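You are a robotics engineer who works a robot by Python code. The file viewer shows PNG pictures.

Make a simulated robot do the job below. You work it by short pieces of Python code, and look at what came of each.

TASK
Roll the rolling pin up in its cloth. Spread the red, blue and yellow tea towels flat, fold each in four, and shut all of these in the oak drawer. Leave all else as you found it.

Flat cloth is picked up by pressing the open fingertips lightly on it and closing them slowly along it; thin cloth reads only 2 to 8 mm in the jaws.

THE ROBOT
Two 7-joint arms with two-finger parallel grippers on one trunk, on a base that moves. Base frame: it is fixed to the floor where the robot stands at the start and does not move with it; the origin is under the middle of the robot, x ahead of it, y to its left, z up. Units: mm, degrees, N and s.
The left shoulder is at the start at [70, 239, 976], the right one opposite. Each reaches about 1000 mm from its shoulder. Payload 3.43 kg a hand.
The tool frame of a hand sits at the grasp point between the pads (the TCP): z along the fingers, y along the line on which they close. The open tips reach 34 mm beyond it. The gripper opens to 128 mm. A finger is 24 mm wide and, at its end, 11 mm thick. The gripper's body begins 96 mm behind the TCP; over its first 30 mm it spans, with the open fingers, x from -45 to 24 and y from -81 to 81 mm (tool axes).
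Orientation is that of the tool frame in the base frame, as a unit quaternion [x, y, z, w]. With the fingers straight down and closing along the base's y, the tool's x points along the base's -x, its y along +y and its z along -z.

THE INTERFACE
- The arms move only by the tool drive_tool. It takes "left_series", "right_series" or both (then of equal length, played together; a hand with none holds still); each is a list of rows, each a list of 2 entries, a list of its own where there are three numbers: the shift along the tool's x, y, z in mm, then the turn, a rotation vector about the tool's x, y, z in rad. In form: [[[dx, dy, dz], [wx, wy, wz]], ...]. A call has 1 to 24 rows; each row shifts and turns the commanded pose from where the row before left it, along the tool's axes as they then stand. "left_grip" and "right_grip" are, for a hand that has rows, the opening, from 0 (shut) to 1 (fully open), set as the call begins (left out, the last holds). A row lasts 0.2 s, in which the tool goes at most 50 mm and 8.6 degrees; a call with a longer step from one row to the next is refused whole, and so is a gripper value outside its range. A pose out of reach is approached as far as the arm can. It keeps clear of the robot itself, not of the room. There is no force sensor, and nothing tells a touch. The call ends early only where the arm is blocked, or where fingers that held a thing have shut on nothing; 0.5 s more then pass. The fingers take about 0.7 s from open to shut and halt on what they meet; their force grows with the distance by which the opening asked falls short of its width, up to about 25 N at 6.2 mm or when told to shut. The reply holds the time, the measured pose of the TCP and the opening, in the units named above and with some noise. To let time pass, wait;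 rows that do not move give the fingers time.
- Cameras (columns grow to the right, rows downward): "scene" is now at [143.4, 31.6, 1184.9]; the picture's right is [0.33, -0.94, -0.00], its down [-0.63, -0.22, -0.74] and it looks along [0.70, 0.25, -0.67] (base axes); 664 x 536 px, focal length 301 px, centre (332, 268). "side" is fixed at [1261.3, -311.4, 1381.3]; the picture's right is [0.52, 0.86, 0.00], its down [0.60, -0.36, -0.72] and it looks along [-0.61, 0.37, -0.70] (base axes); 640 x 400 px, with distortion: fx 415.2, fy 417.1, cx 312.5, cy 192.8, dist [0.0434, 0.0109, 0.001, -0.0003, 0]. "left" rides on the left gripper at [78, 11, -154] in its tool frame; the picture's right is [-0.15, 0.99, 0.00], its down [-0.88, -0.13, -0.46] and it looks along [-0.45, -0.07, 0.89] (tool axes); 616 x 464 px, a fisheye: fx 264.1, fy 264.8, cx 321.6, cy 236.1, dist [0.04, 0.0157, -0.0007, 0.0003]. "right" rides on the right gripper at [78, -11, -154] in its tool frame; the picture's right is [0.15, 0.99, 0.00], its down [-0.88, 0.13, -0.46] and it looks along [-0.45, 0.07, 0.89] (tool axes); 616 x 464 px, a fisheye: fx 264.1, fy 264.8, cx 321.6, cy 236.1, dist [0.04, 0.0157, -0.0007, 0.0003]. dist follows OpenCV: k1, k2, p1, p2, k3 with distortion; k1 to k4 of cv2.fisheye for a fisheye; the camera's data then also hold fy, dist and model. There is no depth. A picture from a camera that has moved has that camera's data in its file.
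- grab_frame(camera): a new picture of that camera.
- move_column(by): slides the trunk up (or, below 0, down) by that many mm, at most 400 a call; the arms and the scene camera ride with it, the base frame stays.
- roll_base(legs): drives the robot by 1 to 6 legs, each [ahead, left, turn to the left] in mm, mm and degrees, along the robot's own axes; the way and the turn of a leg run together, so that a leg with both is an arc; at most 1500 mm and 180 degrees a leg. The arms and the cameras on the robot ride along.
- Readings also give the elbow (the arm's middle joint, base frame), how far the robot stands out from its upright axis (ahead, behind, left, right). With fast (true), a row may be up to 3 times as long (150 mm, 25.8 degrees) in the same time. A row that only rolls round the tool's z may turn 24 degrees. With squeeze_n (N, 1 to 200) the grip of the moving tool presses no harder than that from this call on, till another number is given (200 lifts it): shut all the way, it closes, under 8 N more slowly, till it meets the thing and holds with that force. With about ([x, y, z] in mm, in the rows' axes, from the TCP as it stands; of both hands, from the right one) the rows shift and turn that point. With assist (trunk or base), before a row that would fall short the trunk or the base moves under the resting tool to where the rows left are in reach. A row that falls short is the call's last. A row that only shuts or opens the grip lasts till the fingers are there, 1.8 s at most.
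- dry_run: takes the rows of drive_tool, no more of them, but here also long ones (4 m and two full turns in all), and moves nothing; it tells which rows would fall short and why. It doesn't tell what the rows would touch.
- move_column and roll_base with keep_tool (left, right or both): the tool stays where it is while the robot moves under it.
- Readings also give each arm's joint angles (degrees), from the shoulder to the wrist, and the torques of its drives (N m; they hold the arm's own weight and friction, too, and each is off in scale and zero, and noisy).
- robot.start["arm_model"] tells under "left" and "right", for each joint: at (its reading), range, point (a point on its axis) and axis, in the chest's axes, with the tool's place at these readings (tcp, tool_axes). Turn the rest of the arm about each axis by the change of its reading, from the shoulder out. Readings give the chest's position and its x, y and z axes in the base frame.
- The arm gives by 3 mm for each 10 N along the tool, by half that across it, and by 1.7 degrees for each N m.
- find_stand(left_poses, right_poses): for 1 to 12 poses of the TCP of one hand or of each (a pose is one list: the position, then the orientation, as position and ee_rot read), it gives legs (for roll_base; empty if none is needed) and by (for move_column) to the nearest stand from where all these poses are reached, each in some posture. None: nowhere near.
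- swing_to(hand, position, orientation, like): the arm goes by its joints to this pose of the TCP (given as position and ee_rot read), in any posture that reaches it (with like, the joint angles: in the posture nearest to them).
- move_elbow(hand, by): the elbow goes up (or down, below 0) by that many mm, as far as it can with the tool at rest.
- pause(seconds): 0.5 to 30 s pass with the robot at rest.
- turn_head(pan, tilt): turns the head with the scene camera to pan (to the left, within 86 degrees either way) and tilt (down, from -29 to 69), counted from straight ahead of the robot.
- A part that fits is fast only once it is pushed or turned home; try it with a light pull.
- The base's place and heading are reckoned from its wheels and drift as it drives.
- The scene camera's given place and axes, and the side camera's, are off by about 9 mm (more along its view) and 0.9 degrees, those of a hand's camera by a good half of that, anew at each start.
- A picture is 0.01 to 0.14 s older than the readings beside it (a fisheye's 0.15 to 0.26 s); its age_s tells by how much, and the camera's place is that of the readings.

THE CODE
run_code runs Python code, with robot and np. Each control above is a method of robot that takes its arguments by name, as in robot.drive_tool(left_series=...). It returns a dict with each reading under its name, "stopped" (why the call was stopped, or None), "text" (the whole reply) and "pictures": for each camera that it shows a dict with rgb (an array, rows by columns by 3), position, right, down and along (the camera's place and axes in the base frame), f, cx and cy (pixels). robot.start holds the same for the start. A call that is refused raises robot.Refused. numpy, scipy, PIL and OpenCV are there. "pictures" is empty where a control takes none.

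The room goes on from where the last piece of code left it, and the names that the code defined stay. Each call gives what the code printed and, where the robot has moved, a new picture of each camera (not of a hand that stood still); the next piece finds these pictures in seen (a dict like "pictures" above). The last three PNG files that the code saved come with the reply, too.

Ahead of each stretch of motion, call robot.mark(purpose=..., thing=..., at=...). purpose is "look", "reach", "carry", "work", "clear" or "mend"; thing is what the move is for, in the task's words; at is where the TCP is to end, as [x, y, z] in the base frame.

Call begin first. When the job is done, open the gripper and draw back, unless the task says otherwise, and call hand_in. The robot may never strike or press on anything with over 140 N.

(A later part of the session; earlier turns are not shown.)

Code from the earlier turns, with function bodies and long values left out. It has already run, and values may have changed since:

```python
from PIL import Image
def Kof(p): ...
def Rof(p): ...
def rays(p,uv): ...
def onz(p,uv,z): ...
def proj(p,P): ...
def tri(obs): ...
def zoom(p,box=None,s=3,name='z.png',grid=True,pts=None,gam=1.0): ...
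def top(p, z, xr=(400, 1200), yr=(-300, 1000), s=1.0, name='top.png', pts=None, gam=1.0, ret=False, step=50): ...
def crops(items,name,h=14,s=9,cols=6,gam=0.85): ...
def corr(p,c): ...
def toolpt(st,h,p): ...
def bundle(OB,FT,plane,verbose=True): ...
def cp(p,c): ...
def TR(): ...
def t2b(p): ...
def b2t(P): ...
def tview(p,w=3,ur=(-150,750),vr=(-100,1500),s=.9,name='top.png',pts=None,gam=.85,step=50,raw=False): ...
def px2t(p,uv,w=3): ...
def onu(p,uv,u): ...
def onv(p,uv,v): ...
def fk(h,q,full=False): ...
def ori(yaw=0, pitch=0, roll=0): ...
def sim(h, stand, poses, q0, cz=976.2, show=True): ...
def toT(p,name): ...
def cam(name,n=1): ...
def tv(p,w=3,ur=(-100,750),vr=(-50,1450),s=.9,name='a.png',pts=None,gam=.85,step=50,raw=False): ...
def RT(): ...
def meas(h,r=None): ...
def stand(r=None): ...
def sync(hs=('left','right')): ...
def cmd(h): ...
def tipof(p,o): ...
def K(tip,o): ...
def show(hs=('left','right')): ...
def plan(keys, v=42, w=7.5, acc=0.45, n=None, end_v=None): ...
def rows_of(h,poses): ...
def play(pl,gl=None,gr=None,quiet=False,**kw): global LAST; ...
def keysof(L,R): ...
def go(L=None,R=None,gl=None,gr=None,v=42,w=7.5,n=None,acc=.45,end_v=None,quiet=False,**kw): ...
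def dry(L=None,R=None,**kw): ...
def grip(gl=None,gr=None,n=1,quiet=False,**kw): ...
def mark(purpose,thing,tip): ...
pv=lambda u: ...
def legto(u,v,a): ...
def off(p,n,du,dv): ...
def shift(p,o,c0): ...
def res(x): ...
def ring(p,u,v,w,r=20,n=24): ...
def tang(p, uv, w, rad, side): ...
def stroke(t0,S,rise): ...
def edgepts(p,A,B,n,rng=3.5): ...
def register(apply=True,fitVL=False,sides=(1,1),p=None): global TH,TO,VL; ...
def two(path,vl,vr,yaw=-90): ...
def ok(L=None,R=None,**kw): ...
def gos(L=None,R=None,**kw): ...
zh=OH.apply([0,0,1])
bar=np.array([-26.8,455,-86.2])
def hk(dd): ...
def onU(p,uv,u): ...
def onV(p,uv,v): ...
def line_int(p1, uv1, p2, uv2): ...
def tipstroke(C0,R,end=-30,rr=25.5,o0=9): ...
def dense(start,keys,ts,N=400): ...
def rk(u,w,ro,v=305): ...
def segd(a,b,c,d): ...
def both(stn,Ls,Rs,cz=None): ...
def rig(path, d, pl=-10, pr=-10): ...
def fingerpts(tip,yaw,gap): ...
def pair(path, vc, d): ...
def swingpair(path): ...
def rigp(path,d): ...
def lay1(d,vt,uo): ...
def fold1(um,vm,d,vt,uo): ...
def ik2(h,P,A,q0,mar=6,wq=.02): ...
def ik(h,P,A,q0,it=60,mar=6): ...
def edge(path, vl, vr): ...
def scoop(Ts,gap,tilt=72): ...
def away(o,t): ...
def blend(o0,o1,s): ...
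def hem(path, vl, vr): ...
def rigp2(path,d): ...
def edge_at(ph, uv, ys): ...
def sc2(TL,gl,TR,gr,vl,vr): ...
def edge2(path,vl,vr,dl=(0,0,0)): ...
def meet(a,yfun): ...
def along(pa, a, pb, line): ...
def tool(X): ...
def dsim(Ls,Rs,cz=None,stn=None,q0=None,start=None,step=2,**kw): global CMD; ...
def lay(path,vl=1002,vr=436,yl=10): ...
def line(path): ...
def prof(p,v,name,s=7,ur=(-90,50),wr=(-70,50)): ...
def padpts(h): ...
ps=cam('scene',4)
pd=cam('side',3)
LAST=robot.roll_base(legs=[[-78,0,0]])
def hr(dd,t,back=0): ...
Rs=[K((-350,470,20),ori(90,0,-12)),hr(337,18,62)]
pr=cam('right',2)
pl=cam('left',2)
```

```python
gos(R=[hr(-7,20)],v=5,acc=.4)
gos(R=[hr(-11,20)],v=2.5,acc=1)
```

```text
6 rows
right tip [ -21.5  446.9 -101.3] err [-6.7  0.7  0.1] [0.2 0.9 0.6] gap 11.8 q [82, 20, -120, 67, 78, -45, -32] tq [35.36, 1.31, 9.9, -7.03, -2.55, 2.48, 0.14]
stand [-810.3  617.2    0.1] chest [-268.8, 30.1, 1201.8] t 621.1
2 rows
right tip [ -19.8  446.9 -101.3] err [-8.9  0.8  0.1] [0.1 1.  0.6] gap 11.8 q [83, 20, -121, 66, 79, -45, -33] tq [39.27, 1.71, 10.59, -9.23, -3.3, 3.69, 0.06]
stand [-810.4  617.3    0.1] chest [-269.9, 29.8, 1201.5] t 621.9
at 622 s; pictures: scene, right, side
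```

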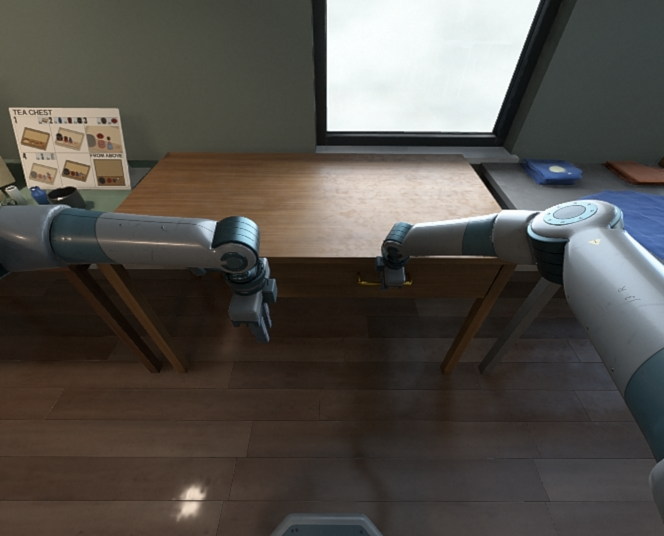

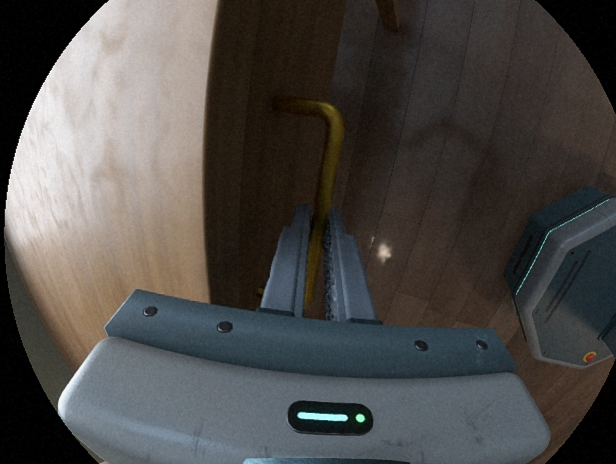

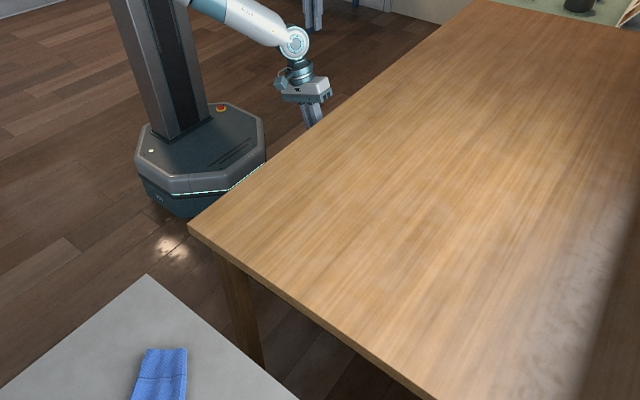

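```python
mark('clear','oak drawer',(-260,420,40))
gos(R=[hr(-1.5,20)],v=10,acc=1,quiet=True)
grip(gr=25,quiet=True)
gos(R=[hr(-1.5,20,40),K((-110,440,-10),ori(90,0,-18)),K((-270,420,35),ori(90,0,-8))],v=32,acc=.35)
ps=cam('scene',5); pr=cam('right',4); pl=cam('left',3); pd=cam('side',3)
B=np.array([[-26.8,v,-86.2] for v in range(364,525,20)])
zoom(ps,(250,235,540,325),4,'a.png',gam=.55,pts=proj(ps,B))
zoom(pr,(60,60,330,330),4,'b.png',gam=.6,pts=proj(pr,B))
```

```text
12 rows
right tip [-269.6  420.6   34.1] err [ 0.4  0.4 -0.9] [ 0.3  0.  -0. ] gap 24.9 q [103, 39, -124, 121, 76, -61, -5] tq [23.77, -1.99, 9.27, -0.37, -0.42, 0.37, 0.07]
stand [-810.3  617.3    0.1] chest [-266.9, 30.3, 1201.0] t 626.7
at 627 s; pictures: scene, right, side, a.png, b.png
```

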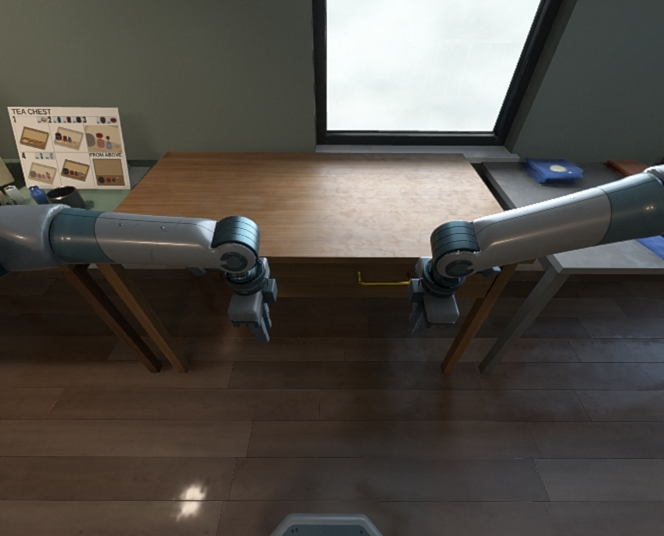

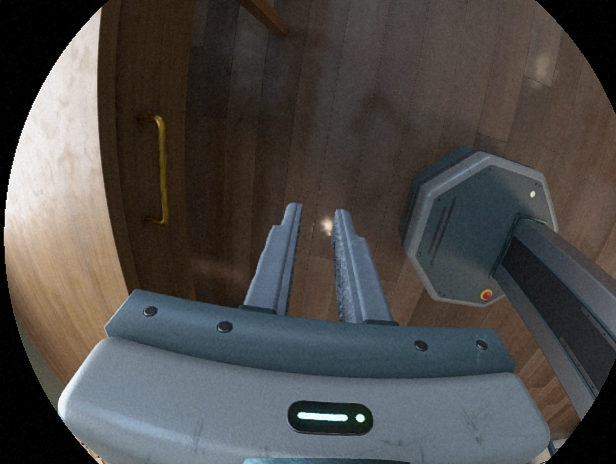

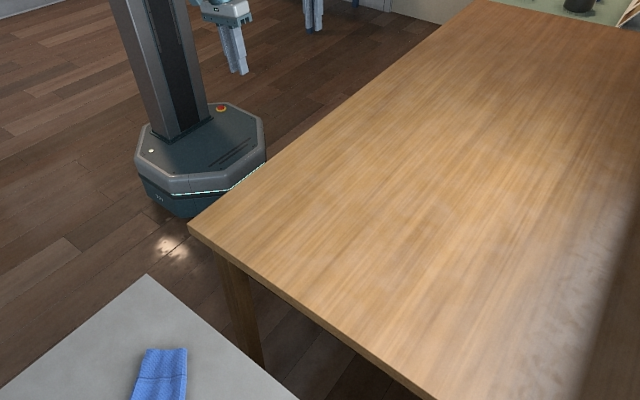

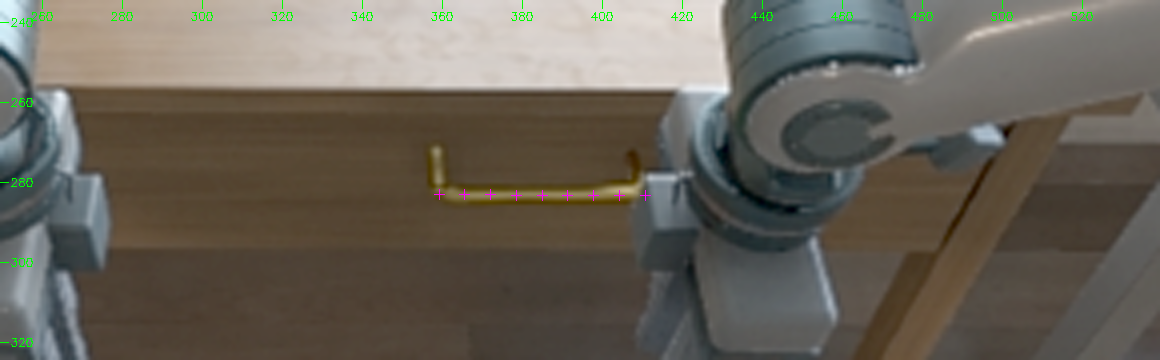

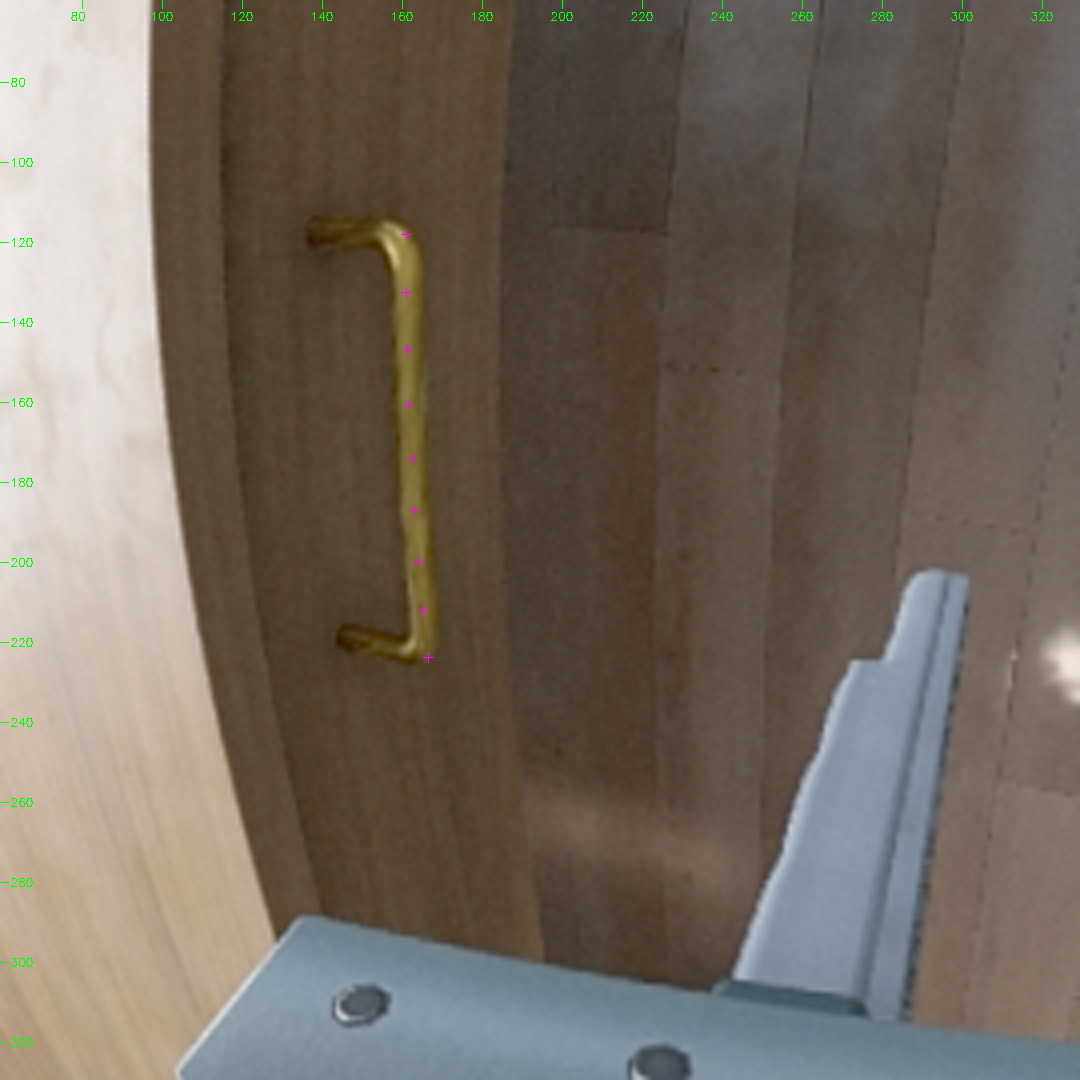

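```python
pd=cam('side',3); ps=cam('scene',3)
Image.fromarray(np.hstack([robot.start['pictures']['side']['rgb'],pd['rgb']])).save('a.png')
Image.fromarray(np.hstack([robot.start['pictures']['scene']['rgb'],ps['rgb']])).save('b.png')
print(LAST['left_finger_gap'],LAST['right_finger_gap'])
```

```text
25.8 24.9
at 627 s; pictures: a.png, b.png
```

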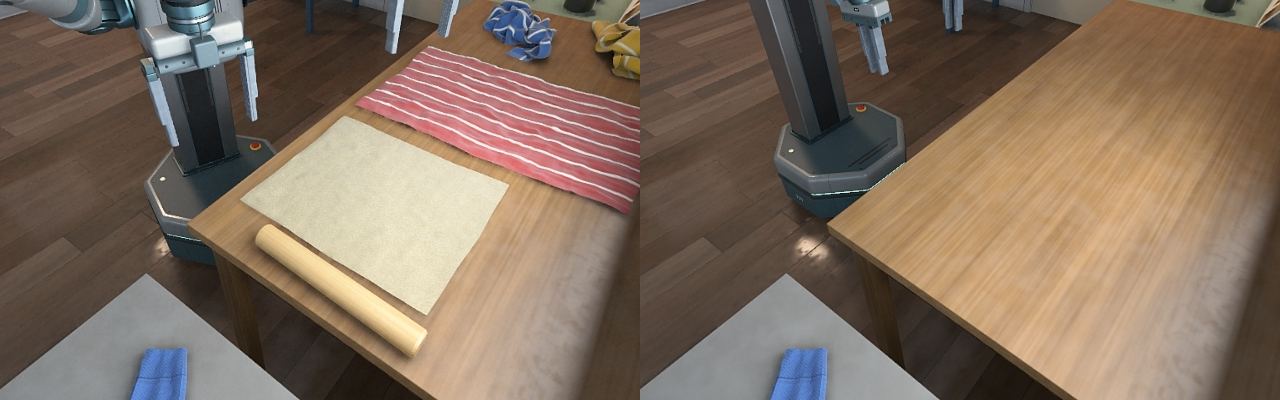

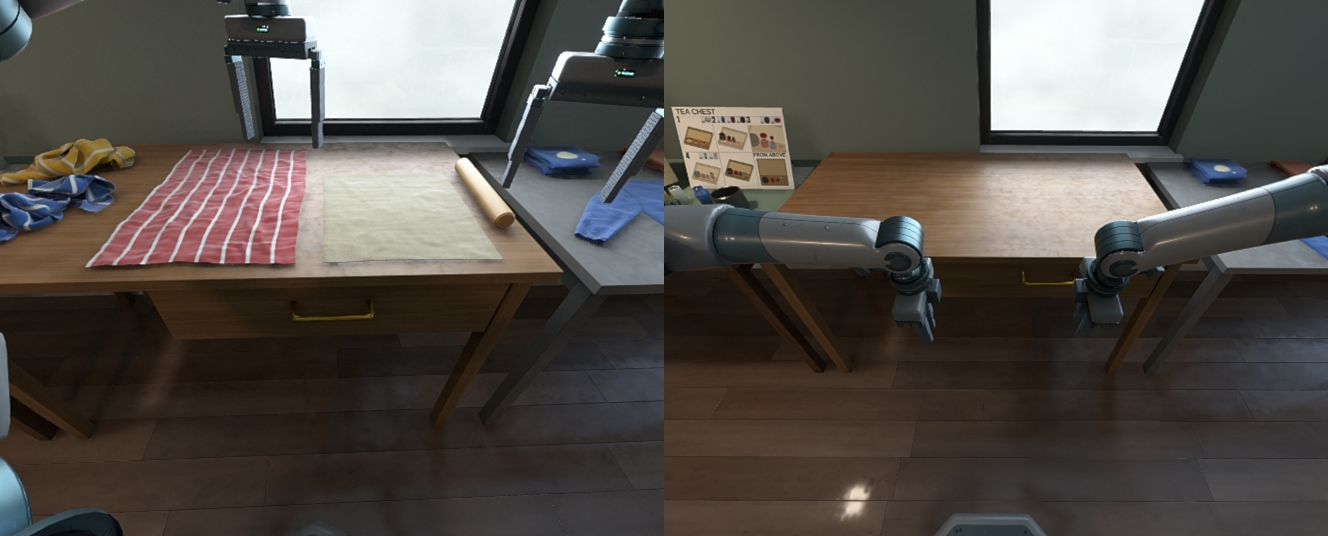

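Request:
hand_in()

```text
Handed in.
```

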